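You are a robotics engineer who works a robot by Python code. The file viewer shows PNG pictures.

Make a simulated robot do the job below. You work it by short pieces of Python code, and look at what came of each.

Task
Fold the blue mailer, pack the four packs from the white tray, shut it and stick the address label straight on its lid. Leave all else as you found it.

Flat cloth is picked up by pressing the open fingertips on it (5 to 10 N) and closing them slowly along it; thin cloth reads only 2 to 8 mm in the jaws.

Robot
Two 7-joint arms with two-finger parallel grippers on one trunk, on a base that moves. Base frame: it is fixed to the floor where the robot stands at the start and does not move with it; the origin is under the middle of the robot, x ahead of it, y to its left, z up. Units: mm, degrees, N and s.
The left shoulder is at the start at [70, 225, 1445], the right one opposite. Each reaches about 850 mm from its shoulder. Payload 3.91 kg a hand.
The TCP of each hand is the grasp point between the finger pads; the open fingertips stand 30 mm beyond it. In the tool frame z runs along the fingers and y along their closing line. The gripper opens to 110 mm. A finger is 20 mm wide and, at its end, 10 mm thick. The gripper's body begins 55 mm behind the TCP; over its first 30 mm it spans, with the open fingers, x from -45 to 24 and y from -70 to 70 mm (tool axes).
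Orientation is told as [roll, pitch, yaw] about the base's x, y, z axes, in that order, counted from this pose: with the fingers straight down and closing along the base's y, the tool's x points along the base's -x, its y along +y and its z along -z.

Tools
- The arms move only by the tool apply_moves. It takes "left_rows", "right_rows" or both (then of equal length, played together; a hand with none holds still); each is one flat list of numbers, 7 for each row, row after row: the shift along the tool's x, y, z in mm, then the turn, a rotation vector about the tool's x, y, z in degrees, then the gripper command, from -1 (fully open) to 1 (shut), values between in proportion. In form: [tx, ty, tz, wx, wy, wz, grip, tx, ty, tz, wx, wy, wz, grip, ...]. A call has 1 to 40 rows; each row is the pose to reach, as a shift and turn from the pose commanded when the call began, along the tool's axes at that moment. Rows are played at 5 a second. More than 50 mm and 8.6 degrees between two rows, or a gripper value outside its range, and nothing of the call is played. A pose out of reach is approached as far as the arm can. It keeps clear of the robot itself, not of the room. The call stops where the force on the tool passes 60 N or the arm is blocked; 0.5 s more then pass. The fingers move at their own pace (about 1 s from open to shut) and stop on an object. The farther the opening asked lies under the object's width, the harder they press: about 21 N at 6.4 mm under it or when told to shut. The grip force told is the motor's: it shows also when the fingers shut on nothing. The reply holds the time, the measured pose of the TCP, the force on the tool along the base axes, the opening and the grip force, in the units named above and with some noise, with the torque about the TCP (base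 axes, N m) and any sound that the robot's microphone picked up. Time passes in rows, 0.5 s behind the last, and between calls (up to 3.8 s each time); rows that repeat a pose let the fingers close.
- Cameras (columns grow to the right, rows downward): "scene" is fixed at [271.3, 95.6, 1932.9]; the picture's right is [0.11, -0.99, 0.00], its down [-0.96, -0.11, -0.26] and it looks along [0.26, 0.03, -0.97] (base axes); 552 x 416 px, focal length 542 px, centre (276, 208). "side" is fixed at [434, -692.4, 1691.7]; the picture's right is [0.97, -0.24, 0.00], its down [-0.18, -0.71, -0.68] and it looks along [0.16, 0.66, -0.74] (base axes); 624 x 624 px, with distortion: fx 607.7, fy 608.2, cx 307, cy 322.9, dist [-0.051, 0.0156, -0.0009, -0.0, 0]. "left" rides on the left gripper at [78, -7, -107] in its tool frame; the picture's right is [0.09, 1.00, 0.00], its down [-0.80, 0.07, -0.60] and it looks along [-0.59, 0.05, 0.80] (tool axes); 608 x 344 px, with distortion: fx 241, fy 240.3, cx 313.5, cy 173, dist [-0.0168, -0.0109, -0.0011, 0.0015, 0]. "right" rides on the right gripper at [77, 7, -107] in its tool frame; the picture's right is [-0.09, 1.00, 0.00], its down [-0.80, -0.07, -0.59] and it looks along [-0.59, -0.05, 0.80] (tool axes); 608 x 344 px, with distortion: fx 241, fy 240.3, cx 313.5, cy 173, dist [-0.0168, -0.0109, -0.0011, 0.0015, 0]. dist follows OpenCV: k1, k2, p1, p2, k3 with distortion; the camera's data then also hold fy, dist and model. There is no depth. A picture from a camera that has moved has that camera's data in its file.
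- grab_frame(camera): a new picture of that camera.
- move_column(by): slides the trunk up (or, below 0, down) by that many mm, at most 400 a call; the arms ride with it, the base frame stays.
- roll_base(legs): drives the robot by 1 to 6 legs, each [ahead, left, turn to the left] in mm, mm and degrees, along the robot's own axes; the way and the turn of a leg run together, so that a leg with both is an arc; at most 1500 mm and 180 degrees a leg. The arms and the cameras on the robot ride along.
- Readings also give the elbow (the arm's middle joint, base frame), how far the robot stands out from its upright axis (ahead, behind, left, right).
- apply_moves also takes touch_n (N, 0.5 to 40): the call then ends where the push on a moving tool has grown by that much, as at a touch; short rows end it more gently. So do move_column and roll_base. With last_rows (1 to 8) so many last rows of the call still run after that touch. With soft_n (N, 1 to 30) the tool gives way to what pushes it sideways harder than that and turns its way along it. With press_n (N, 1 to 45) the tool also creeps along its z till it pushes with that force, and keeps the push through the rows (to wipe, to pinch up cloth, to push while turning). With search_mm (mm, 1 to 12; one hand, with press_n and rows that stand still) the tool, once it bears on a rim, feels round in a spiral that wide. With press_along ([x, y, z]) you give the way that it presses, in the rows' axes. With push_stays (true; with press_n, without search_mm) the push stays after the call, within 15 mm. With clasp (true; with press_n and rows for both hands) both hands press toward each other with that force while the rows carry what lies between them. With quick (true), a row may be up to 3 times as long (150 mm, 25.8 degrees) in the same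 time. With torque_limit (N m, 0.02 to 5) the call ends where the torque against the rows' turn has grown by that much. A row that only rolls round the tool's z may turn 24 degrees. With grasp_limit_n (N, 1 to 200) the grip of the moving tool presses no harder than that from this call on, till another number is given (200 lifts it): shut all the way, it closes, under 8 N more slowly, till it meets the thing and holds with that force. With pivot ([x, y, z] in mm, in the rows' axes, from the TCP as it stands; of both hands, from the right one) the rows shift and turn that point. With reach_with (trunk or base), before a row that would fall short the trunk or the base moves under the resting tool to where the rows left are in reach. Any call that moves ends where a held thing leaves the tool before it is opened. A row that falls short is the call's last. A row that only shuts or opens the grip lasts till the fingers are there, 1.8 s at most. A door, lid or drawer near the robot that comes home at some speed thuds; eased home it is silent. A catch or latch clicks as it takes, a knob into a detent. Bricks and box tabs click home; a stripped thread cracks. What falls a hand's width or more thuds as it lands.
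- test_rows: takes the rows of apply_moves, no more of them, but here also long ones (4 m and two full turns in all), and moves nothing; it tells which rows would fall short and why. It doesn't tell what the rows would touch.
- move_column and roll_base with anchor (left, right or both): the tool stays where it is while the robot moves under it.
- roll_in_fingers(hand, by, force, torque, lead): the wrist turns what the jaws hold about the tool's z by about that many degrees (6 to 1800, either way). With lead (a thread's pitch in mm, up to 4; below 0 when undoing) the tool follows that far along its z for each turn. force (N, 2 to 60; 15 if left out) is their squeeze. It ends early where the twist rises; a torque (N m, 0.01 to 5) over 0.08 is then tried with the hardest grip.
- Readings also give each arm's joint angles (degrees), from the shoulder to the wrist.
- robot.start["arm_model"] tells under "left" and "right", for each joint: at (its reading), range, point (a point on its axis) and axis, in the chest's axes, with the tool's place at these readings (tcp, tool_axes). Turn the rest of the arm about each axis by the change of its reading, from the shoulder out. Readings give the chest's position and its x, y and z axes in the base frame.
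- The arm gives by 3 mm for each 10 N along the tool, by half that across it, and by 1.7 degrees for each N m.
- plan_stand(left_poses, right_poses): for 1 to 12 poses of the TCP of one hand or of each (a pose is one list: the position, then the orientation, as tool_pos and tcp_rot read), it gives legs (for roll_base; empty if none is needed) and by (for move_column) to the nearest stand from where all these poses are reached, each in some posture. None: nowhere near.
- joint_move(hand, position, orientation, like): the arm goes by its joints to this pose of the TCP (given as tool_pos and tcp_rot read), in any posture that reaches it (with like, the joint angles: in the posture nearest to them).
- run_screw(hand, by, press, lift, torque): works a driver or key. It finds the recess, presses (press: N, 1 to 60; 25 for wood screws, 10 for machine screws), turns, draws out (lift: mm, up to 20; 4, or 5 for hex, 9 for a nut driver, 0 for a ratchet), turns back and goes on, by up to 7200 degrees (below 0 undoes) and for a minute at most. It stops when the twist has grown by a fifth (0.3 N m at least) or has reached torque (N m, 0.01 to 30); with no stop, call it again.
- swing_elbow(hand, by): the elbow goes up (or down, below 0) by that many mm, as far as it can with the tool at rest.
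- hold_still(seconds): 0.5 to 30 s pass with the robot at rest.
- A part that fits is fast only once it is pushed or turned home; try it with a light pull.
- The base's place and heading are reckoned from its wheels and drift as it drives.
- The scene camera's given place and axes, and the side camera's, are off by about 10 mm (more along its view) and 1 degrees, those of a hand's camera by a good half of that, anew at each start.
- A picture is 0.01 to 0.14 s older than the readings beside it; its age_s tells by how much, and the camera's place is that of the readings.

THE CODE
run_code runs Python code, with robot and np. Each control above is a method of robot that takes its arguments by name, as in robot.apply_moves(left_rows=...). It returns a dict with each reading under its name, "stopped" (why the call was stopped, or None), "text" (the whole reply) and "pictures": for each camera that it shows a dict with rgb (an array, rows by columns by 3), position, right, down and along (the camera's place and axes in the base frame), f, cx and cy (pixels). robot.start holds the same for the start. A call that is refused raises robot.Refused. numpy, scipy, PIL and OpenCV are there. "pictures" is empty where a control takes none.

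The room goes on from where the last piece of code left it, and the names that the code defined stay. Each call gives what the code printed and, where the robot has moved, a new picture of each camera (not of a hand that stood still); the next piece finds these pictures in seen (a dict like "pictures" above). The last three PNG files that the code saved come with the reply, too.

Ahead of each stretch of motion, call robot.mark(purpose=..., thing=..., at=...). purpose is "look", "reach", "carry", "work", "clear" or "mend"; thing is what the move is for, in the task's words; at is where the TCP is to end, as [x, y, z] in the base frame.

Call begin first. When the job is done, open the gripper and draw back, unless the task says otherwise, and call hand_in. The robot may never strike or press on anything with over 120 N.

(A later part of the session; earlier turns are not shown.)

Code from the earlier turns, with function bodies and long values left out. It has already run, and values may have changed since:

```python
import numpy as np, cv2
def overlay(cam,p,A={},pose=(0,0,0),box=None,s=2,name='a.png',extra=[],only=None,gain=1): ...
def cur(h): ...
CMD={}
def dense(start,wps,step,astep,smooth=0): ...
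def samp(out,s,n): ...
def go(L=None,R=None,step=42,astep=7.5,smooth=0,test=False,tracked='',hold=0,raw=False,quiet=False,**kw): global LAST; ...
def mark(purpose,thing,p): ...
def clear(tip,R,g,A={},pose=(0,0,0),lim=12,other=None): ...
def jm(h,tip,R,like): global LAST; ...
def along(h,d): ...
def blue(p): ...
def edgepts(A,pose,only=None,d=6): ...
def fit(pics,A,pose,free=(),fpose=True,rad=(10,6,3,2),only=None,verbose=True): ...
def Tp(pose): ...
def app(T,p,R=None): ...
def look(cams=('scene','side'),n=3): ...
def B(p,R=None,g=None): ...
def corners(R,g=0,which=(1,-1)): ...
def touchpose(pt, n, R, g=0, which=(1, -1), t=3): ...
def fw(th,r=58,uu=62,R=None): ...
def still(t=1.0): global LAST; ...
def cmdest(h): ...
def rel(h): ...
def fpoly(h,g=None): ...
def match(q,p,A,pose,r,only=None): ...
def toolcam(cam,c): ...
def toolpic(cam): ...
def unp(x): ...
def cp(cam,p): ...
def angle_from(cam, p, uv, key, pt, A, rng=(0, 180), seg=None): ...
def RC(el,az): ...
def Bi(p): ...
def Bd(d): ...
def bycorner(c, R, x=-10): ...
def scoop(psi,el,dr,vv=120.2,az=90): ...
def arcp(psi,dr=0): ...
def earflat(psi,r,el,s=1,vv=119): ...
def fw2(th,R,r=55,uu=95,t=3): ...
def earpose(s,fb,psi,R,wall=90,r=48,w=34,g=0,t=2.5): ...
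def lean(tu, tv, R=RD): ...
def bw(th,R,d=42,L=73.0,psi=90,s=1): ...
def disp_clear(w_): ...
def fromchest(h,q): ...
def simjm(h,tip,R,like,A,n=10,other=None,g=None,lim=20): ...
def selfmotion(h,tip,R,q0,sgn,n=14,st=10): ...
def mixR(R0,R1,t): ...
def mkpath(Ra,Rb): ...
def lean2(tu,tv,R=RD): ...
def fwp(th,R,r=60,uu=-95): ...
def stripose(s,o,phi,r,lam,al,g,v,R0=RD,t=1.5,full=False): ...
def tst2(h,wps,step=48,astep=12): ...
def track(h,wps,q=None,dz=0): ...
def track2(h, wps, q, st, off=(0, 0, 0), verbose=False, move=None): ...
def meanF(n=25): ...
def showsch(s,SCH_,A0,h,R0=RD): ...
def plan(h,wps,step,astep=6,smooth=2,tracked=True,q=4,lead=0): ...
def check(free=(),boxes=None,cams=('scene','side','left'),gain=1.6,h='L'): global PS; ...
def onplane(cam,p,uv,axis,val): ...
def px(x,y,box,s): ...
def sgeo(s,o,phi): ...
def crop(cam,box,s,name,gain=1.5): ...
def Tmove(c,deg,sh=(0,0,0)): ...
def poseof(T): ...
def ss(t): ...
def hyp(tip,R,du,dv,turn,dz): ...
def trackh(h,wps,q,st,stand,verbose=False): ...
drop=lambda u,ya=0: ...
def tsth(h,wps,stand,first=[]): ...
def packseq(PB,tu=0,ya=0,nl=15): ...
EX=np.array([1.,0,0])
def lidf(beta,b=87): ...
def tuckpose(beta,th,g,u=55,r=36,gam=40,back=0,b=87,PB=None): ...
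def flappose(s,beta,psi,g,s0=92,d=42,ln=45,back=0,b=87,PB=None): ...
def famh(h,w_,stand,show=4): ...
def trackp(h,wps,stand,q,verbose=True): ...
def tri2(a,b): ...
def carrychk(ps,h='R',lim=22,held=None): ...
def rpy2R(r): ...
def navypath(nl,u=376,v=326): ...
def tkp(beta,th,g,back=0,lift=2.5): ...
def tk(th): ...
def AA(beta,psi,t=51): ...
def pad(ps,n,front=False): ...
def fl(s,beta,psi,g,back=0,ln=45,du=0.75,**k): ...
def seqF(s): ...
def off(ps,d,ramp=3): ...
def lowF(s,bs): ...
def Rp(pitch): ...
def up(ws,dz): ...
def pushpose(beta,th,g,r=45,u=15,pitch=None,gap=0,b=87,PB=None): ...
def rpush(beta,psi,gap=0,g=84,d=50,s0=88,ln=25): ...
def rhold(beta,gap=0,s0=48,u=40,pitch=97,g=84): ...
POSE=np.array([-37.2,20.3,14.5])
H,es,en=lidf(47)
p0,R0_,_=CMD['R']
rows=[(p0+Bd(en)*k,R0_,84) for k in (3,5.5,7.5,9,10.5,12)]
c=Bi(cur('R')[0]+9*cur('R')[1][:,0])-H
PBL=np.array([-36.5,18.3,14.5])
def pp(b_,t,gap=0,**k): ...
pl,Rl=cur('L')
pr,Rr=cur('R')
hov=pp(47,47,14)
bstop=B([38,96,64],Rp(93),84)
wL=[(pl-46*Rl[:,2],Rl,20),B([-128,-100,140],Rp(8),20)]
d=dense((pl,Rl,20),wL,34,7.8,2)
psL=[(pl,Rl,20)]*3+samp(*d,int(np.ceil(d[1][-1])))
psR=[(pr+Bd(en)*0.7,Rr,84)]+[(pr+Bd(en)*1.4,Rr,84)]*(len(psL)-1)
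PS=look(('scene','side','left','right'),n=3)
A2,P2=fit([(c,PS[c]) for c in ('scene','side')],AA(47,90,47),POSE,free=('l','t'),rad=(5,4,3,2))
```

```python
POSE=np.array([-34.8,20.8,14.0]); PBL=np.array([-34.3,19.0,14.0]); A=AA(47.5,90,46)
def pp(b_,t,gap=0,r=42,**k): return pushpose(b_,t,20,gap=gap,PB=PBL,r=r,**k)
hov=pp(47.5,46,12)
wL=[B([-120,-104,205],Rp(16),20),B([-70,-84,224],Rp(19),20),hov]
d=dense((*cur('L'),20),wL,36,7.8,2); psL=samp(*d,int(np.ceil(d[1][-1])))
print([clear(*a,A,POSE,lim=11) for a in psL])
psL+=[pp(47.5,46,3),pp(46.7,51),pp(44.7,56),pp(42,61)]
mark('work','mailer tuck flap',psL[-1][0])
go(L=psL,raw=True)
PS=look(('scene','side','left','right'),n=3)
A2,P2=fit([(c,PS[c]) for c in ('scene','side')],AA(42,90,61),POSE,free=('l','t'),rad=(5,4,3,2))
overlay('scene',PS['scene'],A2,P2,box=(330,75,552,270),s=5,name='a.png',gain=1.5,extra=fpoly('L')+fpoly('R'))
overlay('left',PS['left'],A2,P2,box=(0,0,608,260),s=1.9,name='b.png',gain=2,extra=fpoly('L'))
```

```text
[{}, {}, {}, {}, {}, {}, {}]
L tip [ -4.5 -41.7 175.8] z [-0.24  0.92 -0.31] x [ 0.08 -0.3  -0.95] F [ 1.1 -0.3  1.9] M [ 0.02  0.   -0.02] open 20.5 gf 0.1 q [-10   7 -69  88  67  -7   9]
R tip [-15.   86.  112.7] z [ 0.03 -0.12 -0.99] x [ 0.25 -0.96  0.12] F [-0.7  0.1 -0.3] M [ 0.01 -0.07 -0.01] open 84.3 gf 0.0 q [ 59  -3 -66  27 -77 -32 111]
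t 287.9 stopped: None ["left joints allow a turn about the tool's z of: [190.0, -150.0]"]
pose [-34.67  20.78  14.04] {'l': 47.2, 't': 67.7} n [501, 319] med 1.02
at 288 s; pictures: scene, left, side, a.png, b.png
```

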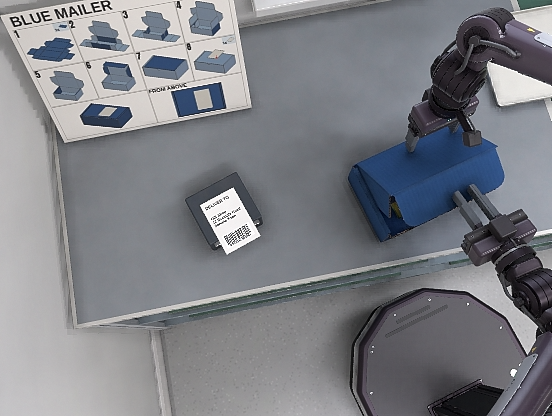

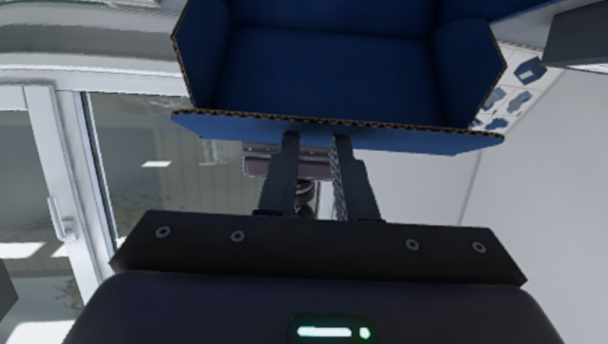

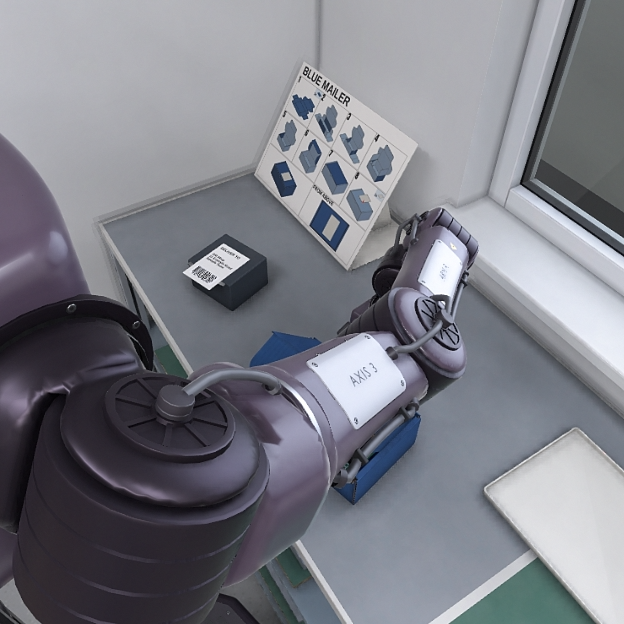

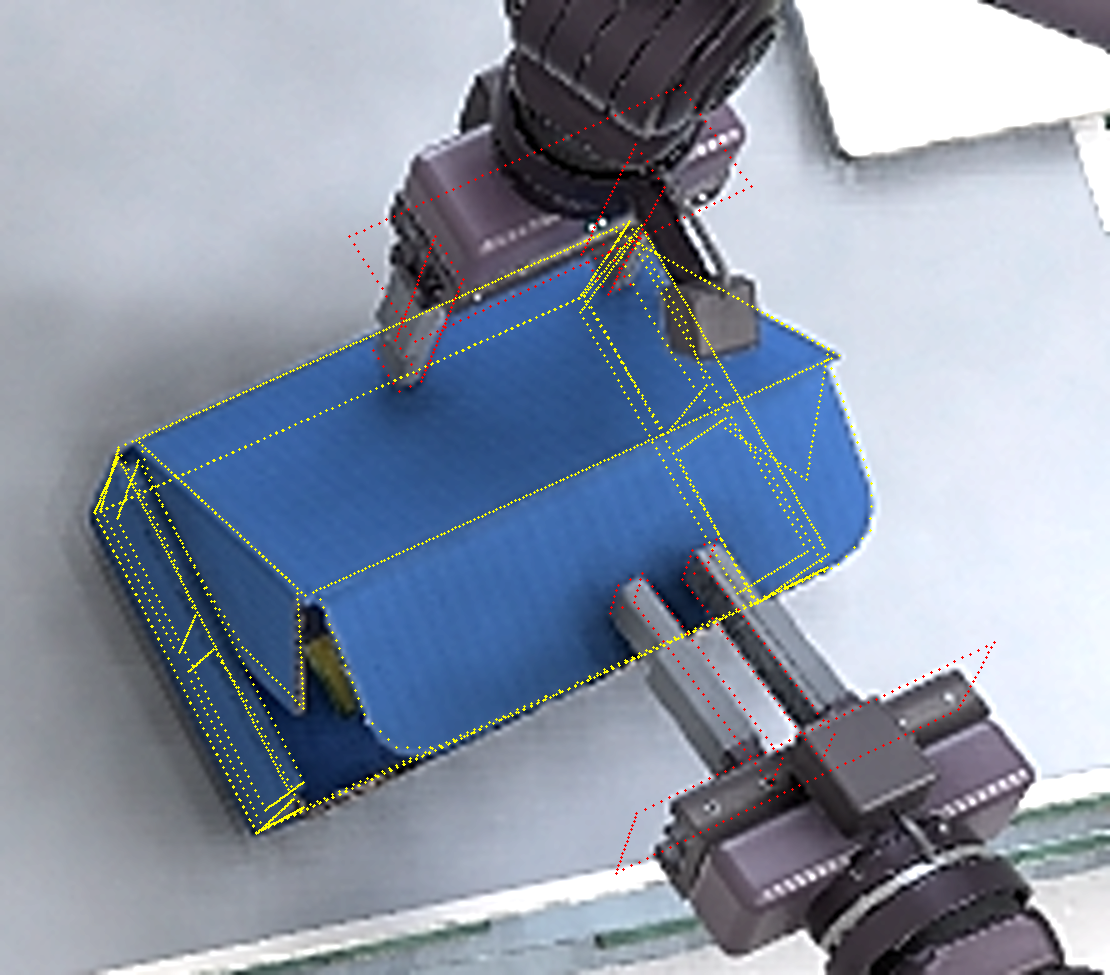

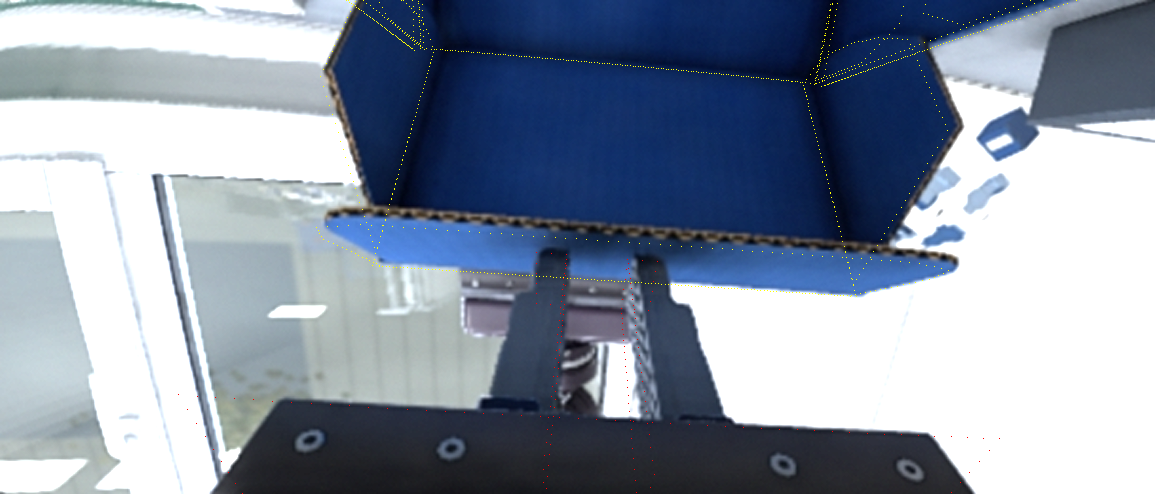

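```python
bstop=B([38,96,64],Rp(93),84)
wR=[B([40,80,114],Rp(96),84),B([39,103,92],Rp(94),84),B([38,100,68],Rp(93),84),bstop]
d=dense((*cur('R'),84),wR,22,7.8,2); psR=samp(*d,int(np.ceil(d[1][-1])))
print([(np.round(Bi(a[0])),clear(*a,AA(46.2,90,70),POSE,lim=16,other=(*cur('L'),20))) for a in psR])
go(R=psR,raw=True,test=True)
mark('reach','mailer back wall',bstop[0])
go(R=psR+[psR[-1]],raw=True)
PS=look(('scene','side','left','right'),n=3)
A2,P2=fit([(c,PS[c]) for c in ('scene','side')],AA(46.2,90,70),POSE,free=('l','t'),rad=(4,3,2))
overlay('scene',PS['scene'],A2,P2,box=(330,75,552,270),s=5,name='a.png',gain=1.5,extra=fpoly('L')+fpoly('R'))
overlay('right',PS['right'],A2,P2,box=(60,0,608,260),s=2.1,name='c.png',gain=1.5,extra=fpoly('R'))
be=180-86.6-A2['l']; H,es,en=lidf(be); c=app(np.linalg.inv(Tp(PBL)),cur('L')[0]+9*cur('L')[1][:,0])-H-149.5*es
print('beta',be,'r',np.hypot(c@es,c@en),'angle',np.degrees(np.arctan2(c@en,c@es)))
```

```text
[(array([ 40.,  79., 114.]), {'hands': 83.0}), (array([ 39.,  94., 100.]), {'hands': 84.0}), (array([ 39., 102.,  83.]), {'fp-b': 12.4, 'fp-l': 12.4, 'fm-b': 12.4, 'fm-l': 12.4, 'hands': 82.0}), (array([38., 96., 64.]), {'fp-b': 5.1, 'fp-l': 5.1, 'fm-b': 5.1, 'fm-l': 5.1, 'hands': 72.0})]
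rows 4 every row is in reach
L tip [ -4.8 -41.5 176. ] z [-0.24  0.92 -0.31] x [ 0.08 -0.3  -0.95] F [ 0.4 -1.2  1.8] M [0.03 0.04 0.01] open 20.5 gf 0.0 q [-10   7 -69  89  67  -7   8]
R tip [-20.7 124.   62.2] z [ 0.01 -0.05 -1.  ] x [ 0.24 -0.97  0.05] F [ 0.   0.5 -0.3] M [-0.02 -0.   -0.02] open 84.3 gf 0.1 q [ 55 -10 -35   8 -45 -54  68]
t 289.2 stopped: None ["right joints allow a turn about the tool's z of: [150.0, -240.0]"]
pose [-34.6   21.07  14.26] {'l': 47.3, 't': 67.4} n [569, 262] med 0.77
beta 46.07407486177625 r 49.00269214728713 angle 66.4833232949329
at 289 s; pictures: scene, right, side, a.png, c.png
```

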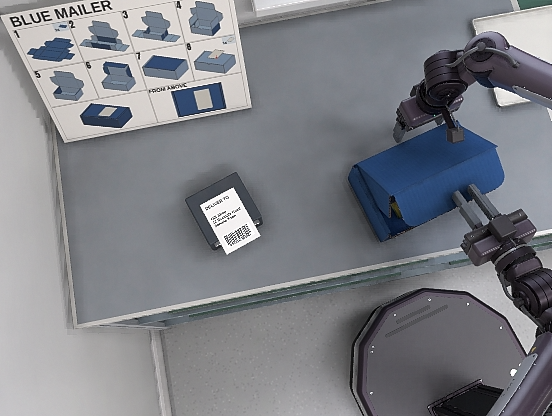

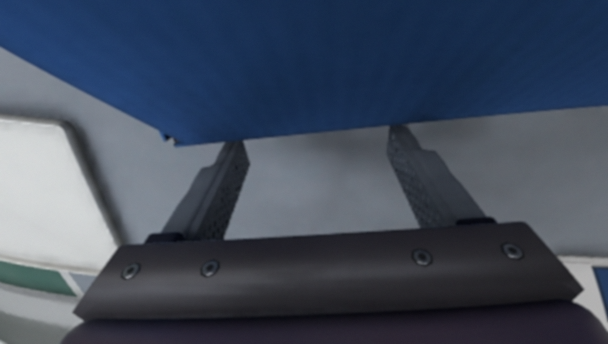

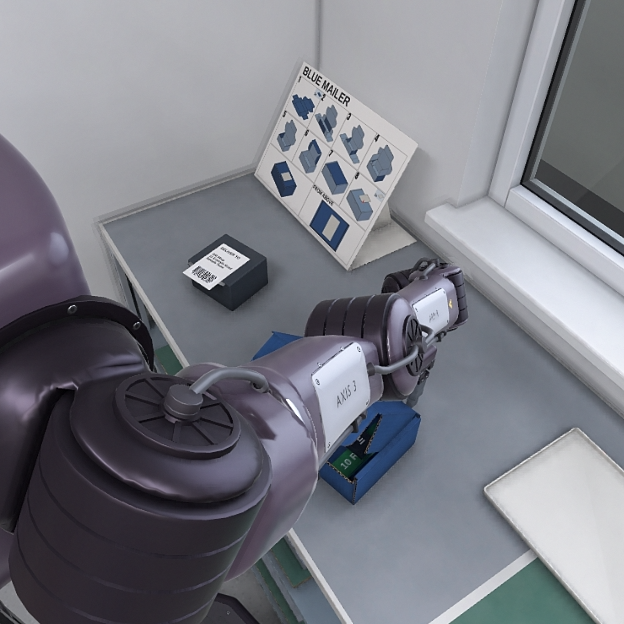

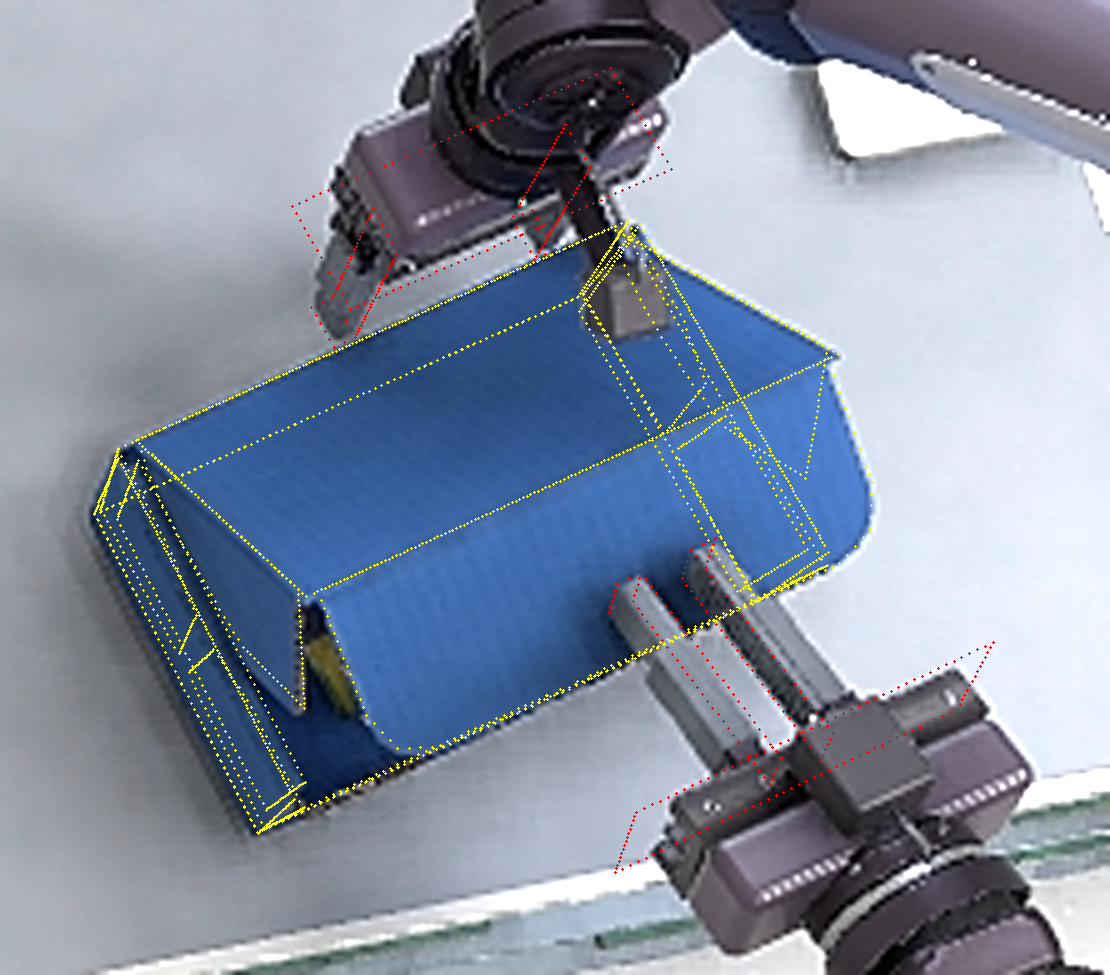

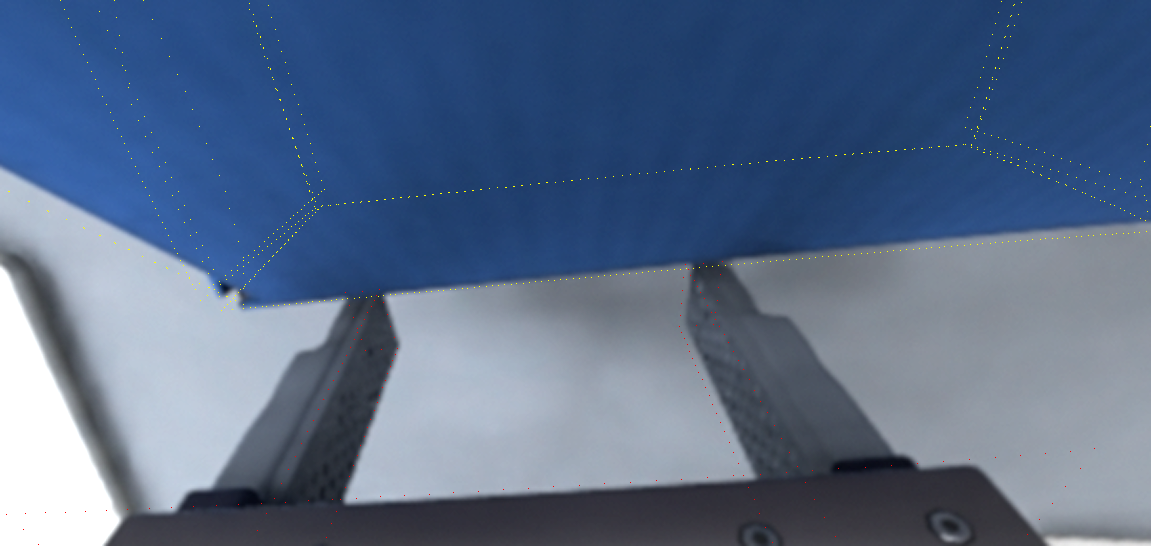

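```python
def pp(b_,t,gap=0,r=49,**k): return pushpose(b_,t,20,gap=gap,PB=PBL,r=r,**k)
print(np.round(pp(46,69.4)[0]-cur('L')[0],1))
path=[(44.7,75),(42.7,81),(40.3,87),(37.7,92),(35,96)]
rowsL=[pp(b_,t) for b_,t in path]
pr,Rr,_=CMD['R']; rowsR=[(pr+Bd([0,-k,0]),Rr,84) for k in (2,3.5,3.5,3.5,3.5)]
mark('work','mailer tuck flap',pp(20,95)[0])
go(L=rowsL+[rowsL[-1]],R=rowsR+[rowsR[-1]],raw=True,tracked='R')
def lookG(b_,t):
    global PS
    PS=look(('scene','side','left','right'),n=3)
    A2,P2=fit([(c,PS[c]) for c in ('scene','side')],AA(b_,90,t),POSE,free=('l','t'),rad=(6,4,3,2))
    overlay('scene',PS['scene'],A2,P2,box=(330,75,552,270),s=5,name='a.png',gain=1.5,extra=fpoly('L')+fpoly('R'))
    overlay('left',PS['left'],A2,P2,box=(0,0,608,260),s=1.9,name='b.png',gain=2,extra=fpoly('L'))
    be=180-86.6-A2['l']; H,es,en=lidf(be); c=app(np.linalg.inv(Tp(PBL)),cur('L')[0]+9*cur('L')[1][:,0])-H-149.5*es
    print('beta',round(be,1),'r',round(np.hypot(c@es,c@en),1),'angle',round(np.degrees(np.arctan2(c@en,c@es)),1))
    return A2,P2
A2,P2=lookG(35,96)
```

```text
[ 1.   0.3 -0.3]
L tip [ -4.1 -41.6 131. ] z [-0.23  0.93 -0.27] x [ 0.06 -0.26 -0.96] F [ 0.2 -1.   2.4] M [0.05 0.05 0.05] open 20.5 gf 0.0 q [ -9   4 -67  75  65   0  17]
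R tip [-20.7 121.3  63.2] z [ 0.01 -0.05 -1.  ] x [ 0.24 -0.97  0.05] F [-1.2  0.3  0.1] M [0.03 0.03 0.06] open 84.4 gf 0.0 q [ 52  -8 -35  14 -47 -56  70]
t 290.6 stopped: None ["left joints allow a turn about the tool's z of: [200.0, -120.0]", "right joints allow a turn about the tool's z of: [150.0, -240.0]"]
pose [-34.6   22.24  14.7 ] {'l': 57.2, 't': 86.8} n [563, 371] med 0.9
beta 36.2 r 51.7 angle 92.3
at 291 s; pictures: scene, left, side, a.png, b.png
```

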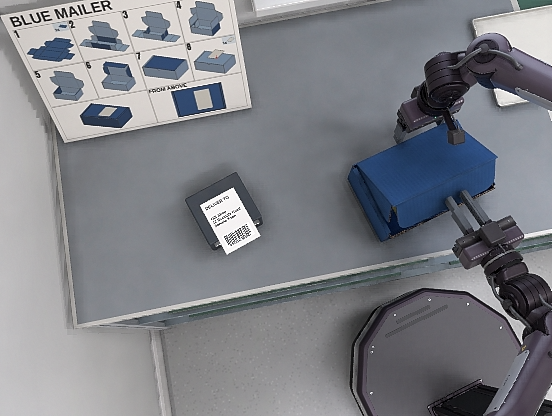

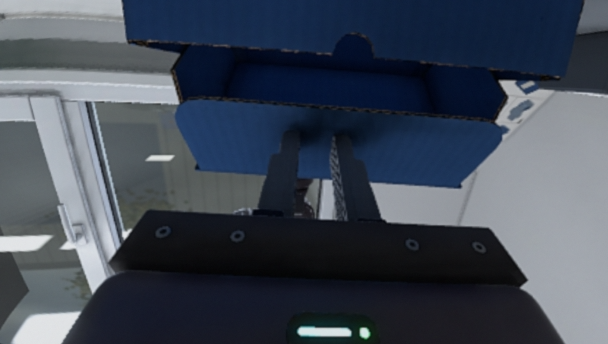

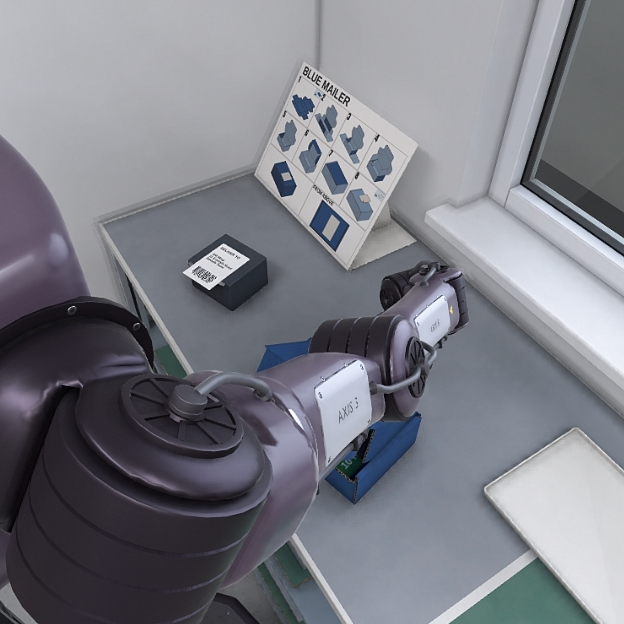

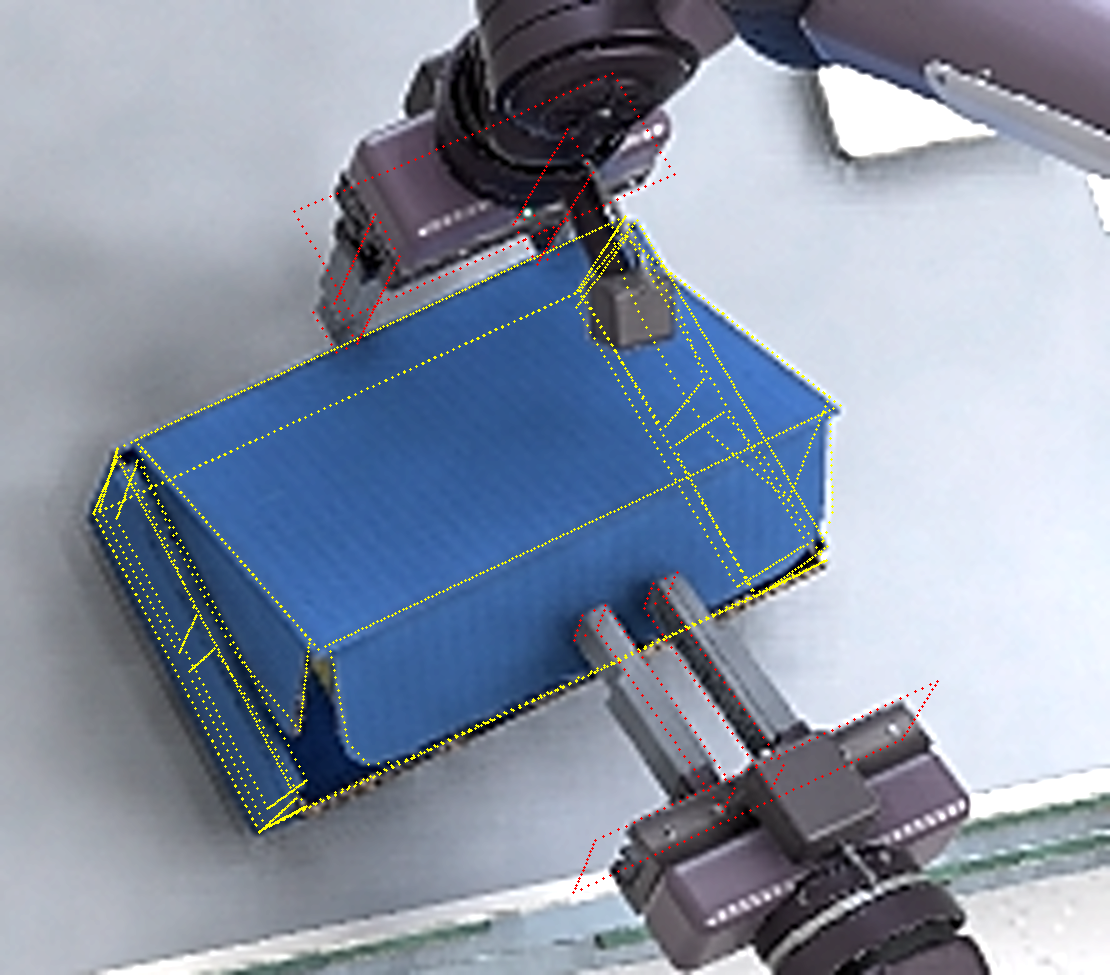

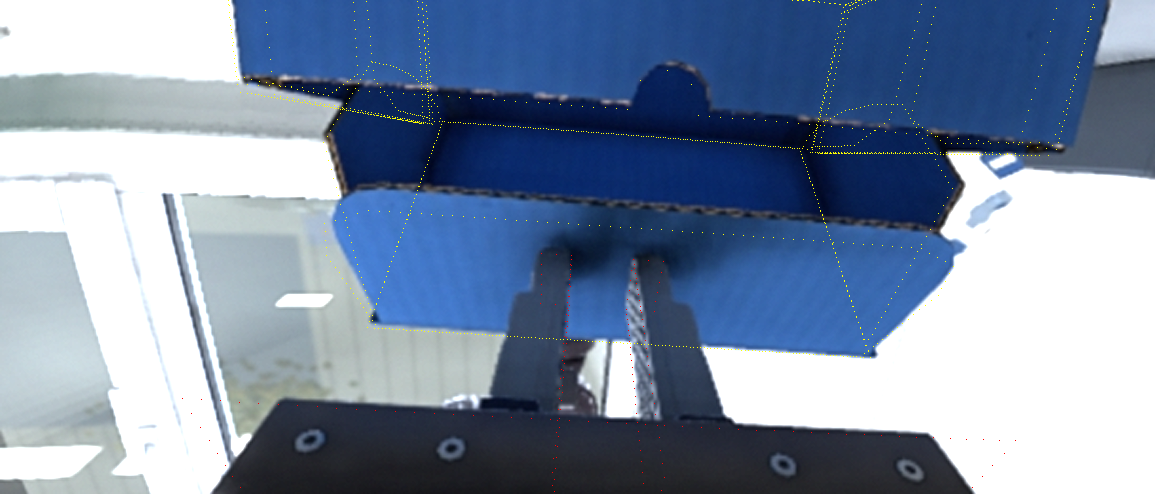

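```python
POSE=np.array([-34.6,21.3,14.3]); PBL=np.array([-34.3,19.5,14.2])
def pp(b_,t,gap=0,r=51.5,**k): return pushpose(b_,t,20,gap=gap,PB=PBL,r=r,**k)
print(np.round(pp(36.2,95.2)[0]-cur('L')[0],1))
rowsL=[pp(b_,t) for b_,t in [(34,98),(31.5,100),(29.3,101)]]
go(L=rowsL,raw=True)
PS=look(('scene','side','left','right'),n=3)
A2,P2=fit([(c,PS[c]) for c in ('scene','side')],AA(29.5,90,100),POSE,free=('l',),rad=(4,3,2))
overlay('scene',PS['scene'],A2,P2,box=(340,130,520,260),s=6.4,name='a.png',gain=1.6)
overlay('left',PS['left'],A2,P2,box=(60,0,608,230),s=2.1,name='b.png',gain=2,extra=fpoly('L'))
crop('scene',(360,160,510,255),7.6,'c.png',2.0)
```

```text
[0.5 1.  0. ]
L tip [ -4.6 -42.3 110. ] z [-0.23  0.94 -0.23] x [ 0.06 -0.22 -0.97] F [ 1.1 -2.7  2.2] M [-0.01 -0.02  0.04] open 20.6 gf 0.0 q [ -8   1 -66  67  65   5  22]
R tip [-20.6 121.4  63.3] z [ 0.01 -0.05 -1.  ] x [ 0.24 -0.97  0.05] F [-0.1  1.5  1.2] M [ 0.   -0.02  0.11] open 84.5 gf 0.4 q [ 52  -8 -35  14 -47 -56  70]
t 291.6 stopped: None ["left joints allow a turn about the tool's z of: [210.0, -110.0]"]
pose [-34.84  23.22  14.65] {'l': 63.8} n [534, 357] med 0.95
at 292 s; pictures: scene, left, side, a.png, b.png, c.png
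```

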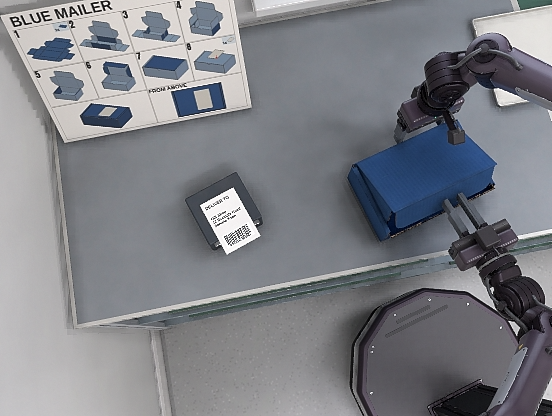

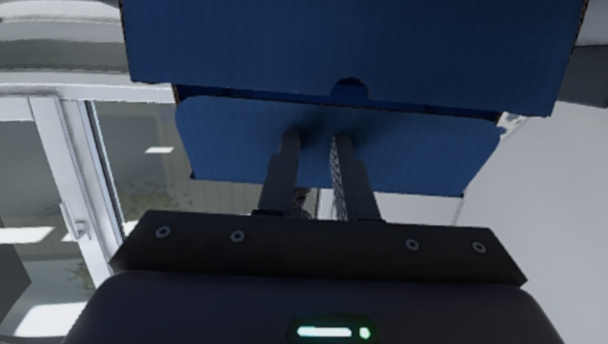

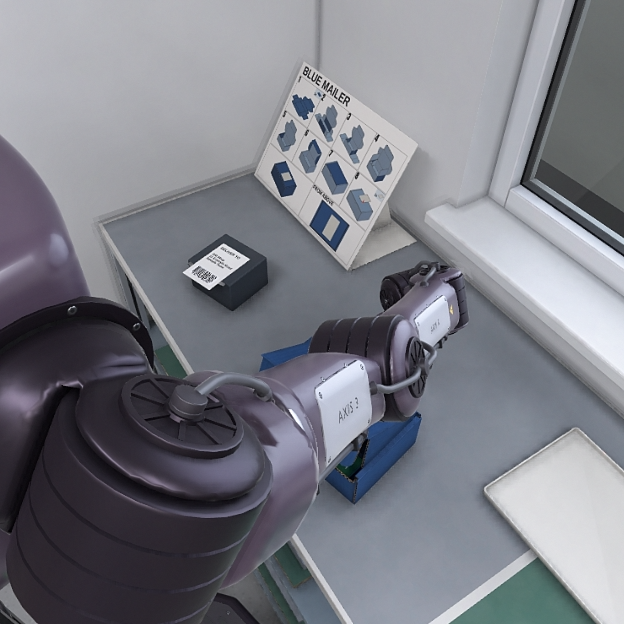

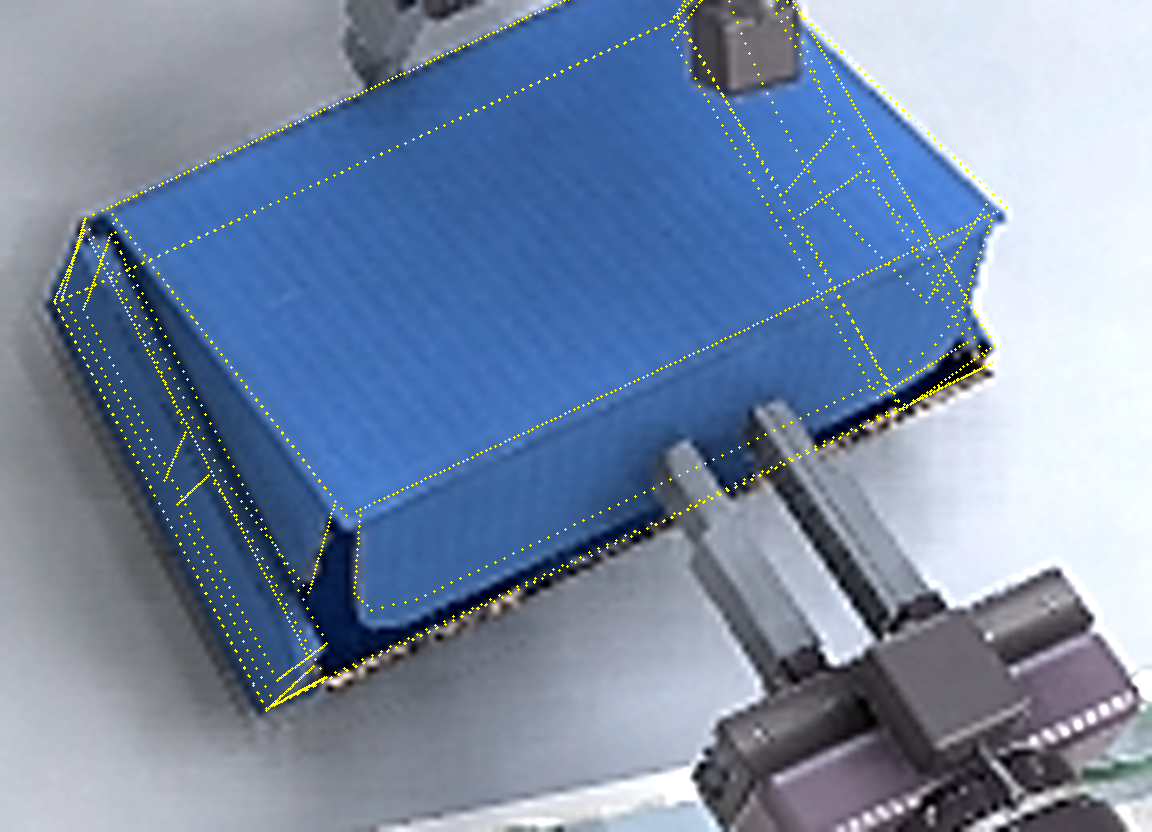

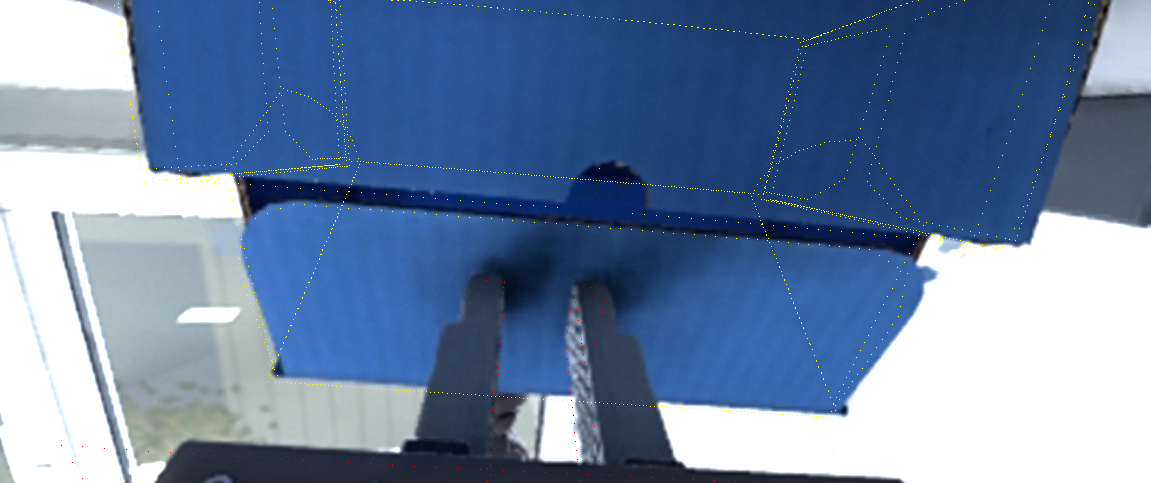

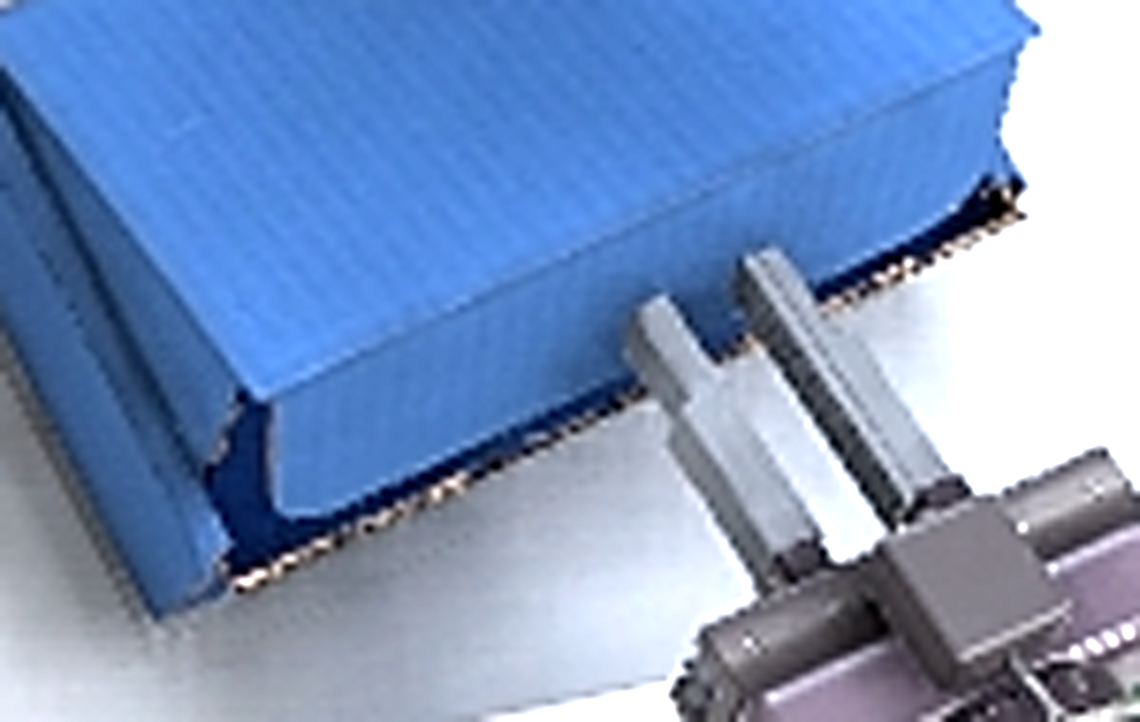

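```python
rowsL=[pp(b_,t) for b_,t in [(27,100.5),(24.5,98.5),(22.3,96.5)]]
for b_,t,r_ in zip((27,24.5,22.3),(100,98,96),rowsL): print(clear(*r_,AA(b_,90,t),POSE,lim=16))
def rtop(beta,gap=0,s0=115,u=10,g=84):
    H,es,en=lidf(beta); R=Rp(90); c=H+s0*es-(3+gap)*en+u*EX
    return B(c-9*R[:,0],R,g)
wR=[B([38,102,85],Rp(93),84),B([34,85,122],Rp(92),84),B([18,10,146],Rp(90),84),rtop(22.3,7)]
d=dense((*cur('R'),84),wR,32,7.8,2); psR=samp(*d,int(np.ceil(d[1][-1])))
print([(np.round(Bi(a[0])),clear(*a,AA(22.3,90,96),POSE,lim=14,other=rowsL[-1])) for a in psR])
cR=(*cur('R'),84)
go(L=rowsL+[rowsL[-1]]*len(psR),R=[cR]*3+psR,raw=True,test=True)
go(L=rowsL,raw=True)
PS=look(('scene','side','left','right'),n=3)
A2,P2=fit([(c,PS[c]) for c in ('scene','side')],AA(22.5,90,96),POSE,free=('l',),rad=(4,3,2))
overlay('left',PS['left'],A2,P2,box=(60,0,608,230),s=2.1,name='b.png',gain=2,extra=fpoly('L'))
crop('scene',(360,160,510,255),7.6,'c.png',2.0)
```

```text
{'fp-t': 4.3, 'fm-t': 4.3}
{'fp-f': 14.2, 'fp-t': 4.3, 'fm-f': 13.3, 'fm-t': 4.3}
{'fp-f': 9.0, 'fp-t': 4.3, 'fm-f': 7.7, 'fm-t': 4.3}
[(array([ 37., 100.,  90.]), {'hands': 137.0}), (array([ 35.,  88., 116.]), {'hands': 149.0}), (array([ 29.,  64., 129.]), {'hands': 128.0}), (array([ 24.,  37., 137.]), {'hands': 105.0}), (array([ 18.,  10., 145.]), {'hands': 85.0}), (array([ 10., -13., 130.]), {'fp-l': 9.4, 'fm-l': 9.4, 'hands': 58.0})]
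rows 9 every row is in reach
L tip [ -3.3 -44.7  92.6] z [-0.24  0.94 -0.23] x [ 0.06 -0.22 -0.97] F [-0.9 -1.5  2.7] M [-0.01  0.1   0.09] open 20.6 gf 0.9 q [ -8  -1 -65  61  65   8  25]
R tip [-20.7 121.3  63.2] z [ 0.01 -0.05 -1.  ] x [ 0.24 -0.97  0.05] F [0.4 1.2 0.4] M [ 0.   -0.02  0.05] open 84.6 gf 0.0 q [ 52  -8 -35  14 -47 -56  70]
t 292.5 stopped: None ["left joints allow a turn about the tool's z of: [210.0, -80.0]"]
pose [-35.54  22.72  14.41] {'l': 70.6} n [568, 349] med 0.91
at 293 s; pictures: scene, left, side, b.png, c.png
```

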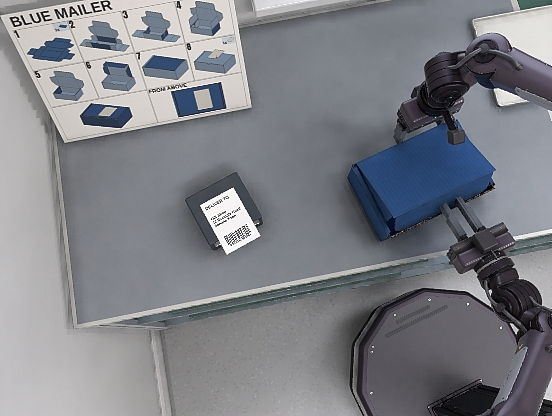

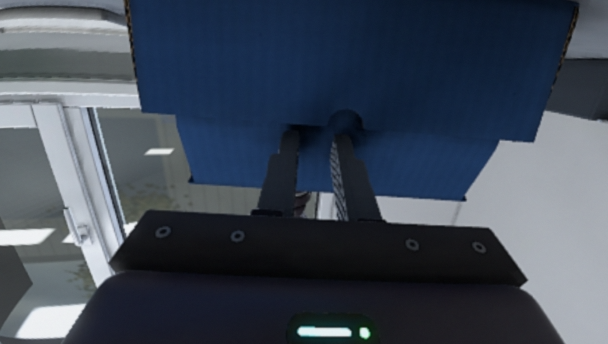

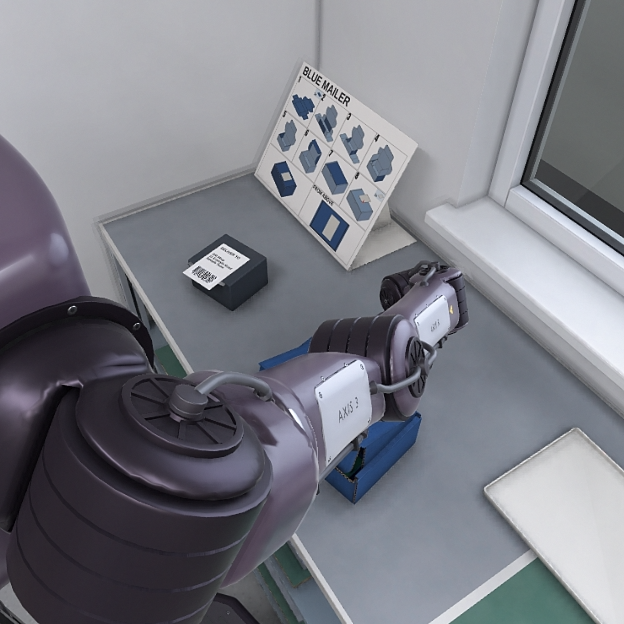

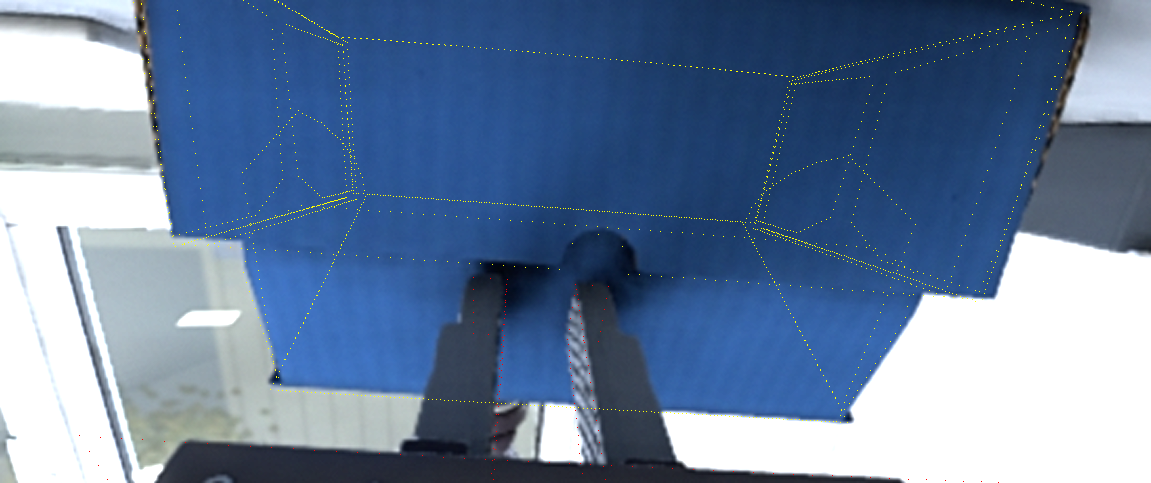

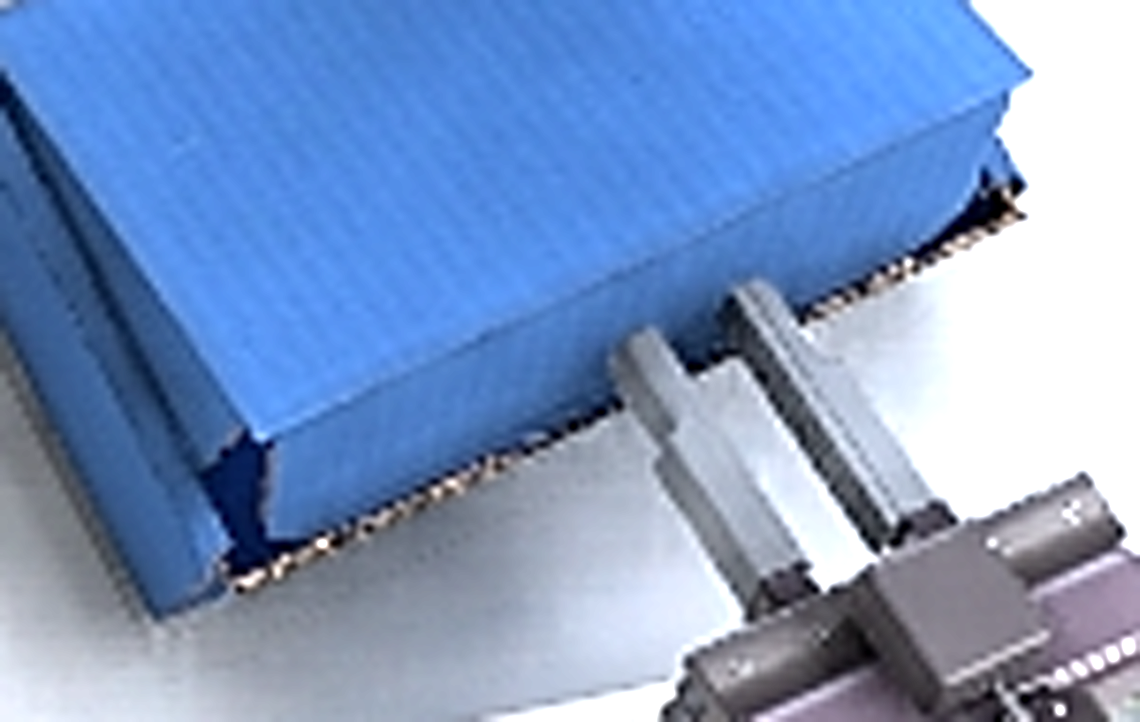

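```python
PS=look(('scene','side'),n=6)
crop('scene',(175,160,285,265),10,'a.png',1.0)
crop('side',(170,222,280,322),10,'b.png',1.2)
crop('scene',(0,0,260,150),4.4,'c.png',1.0)
```

```text
at 293 s; pictures: a.png, b.png, c.png
```

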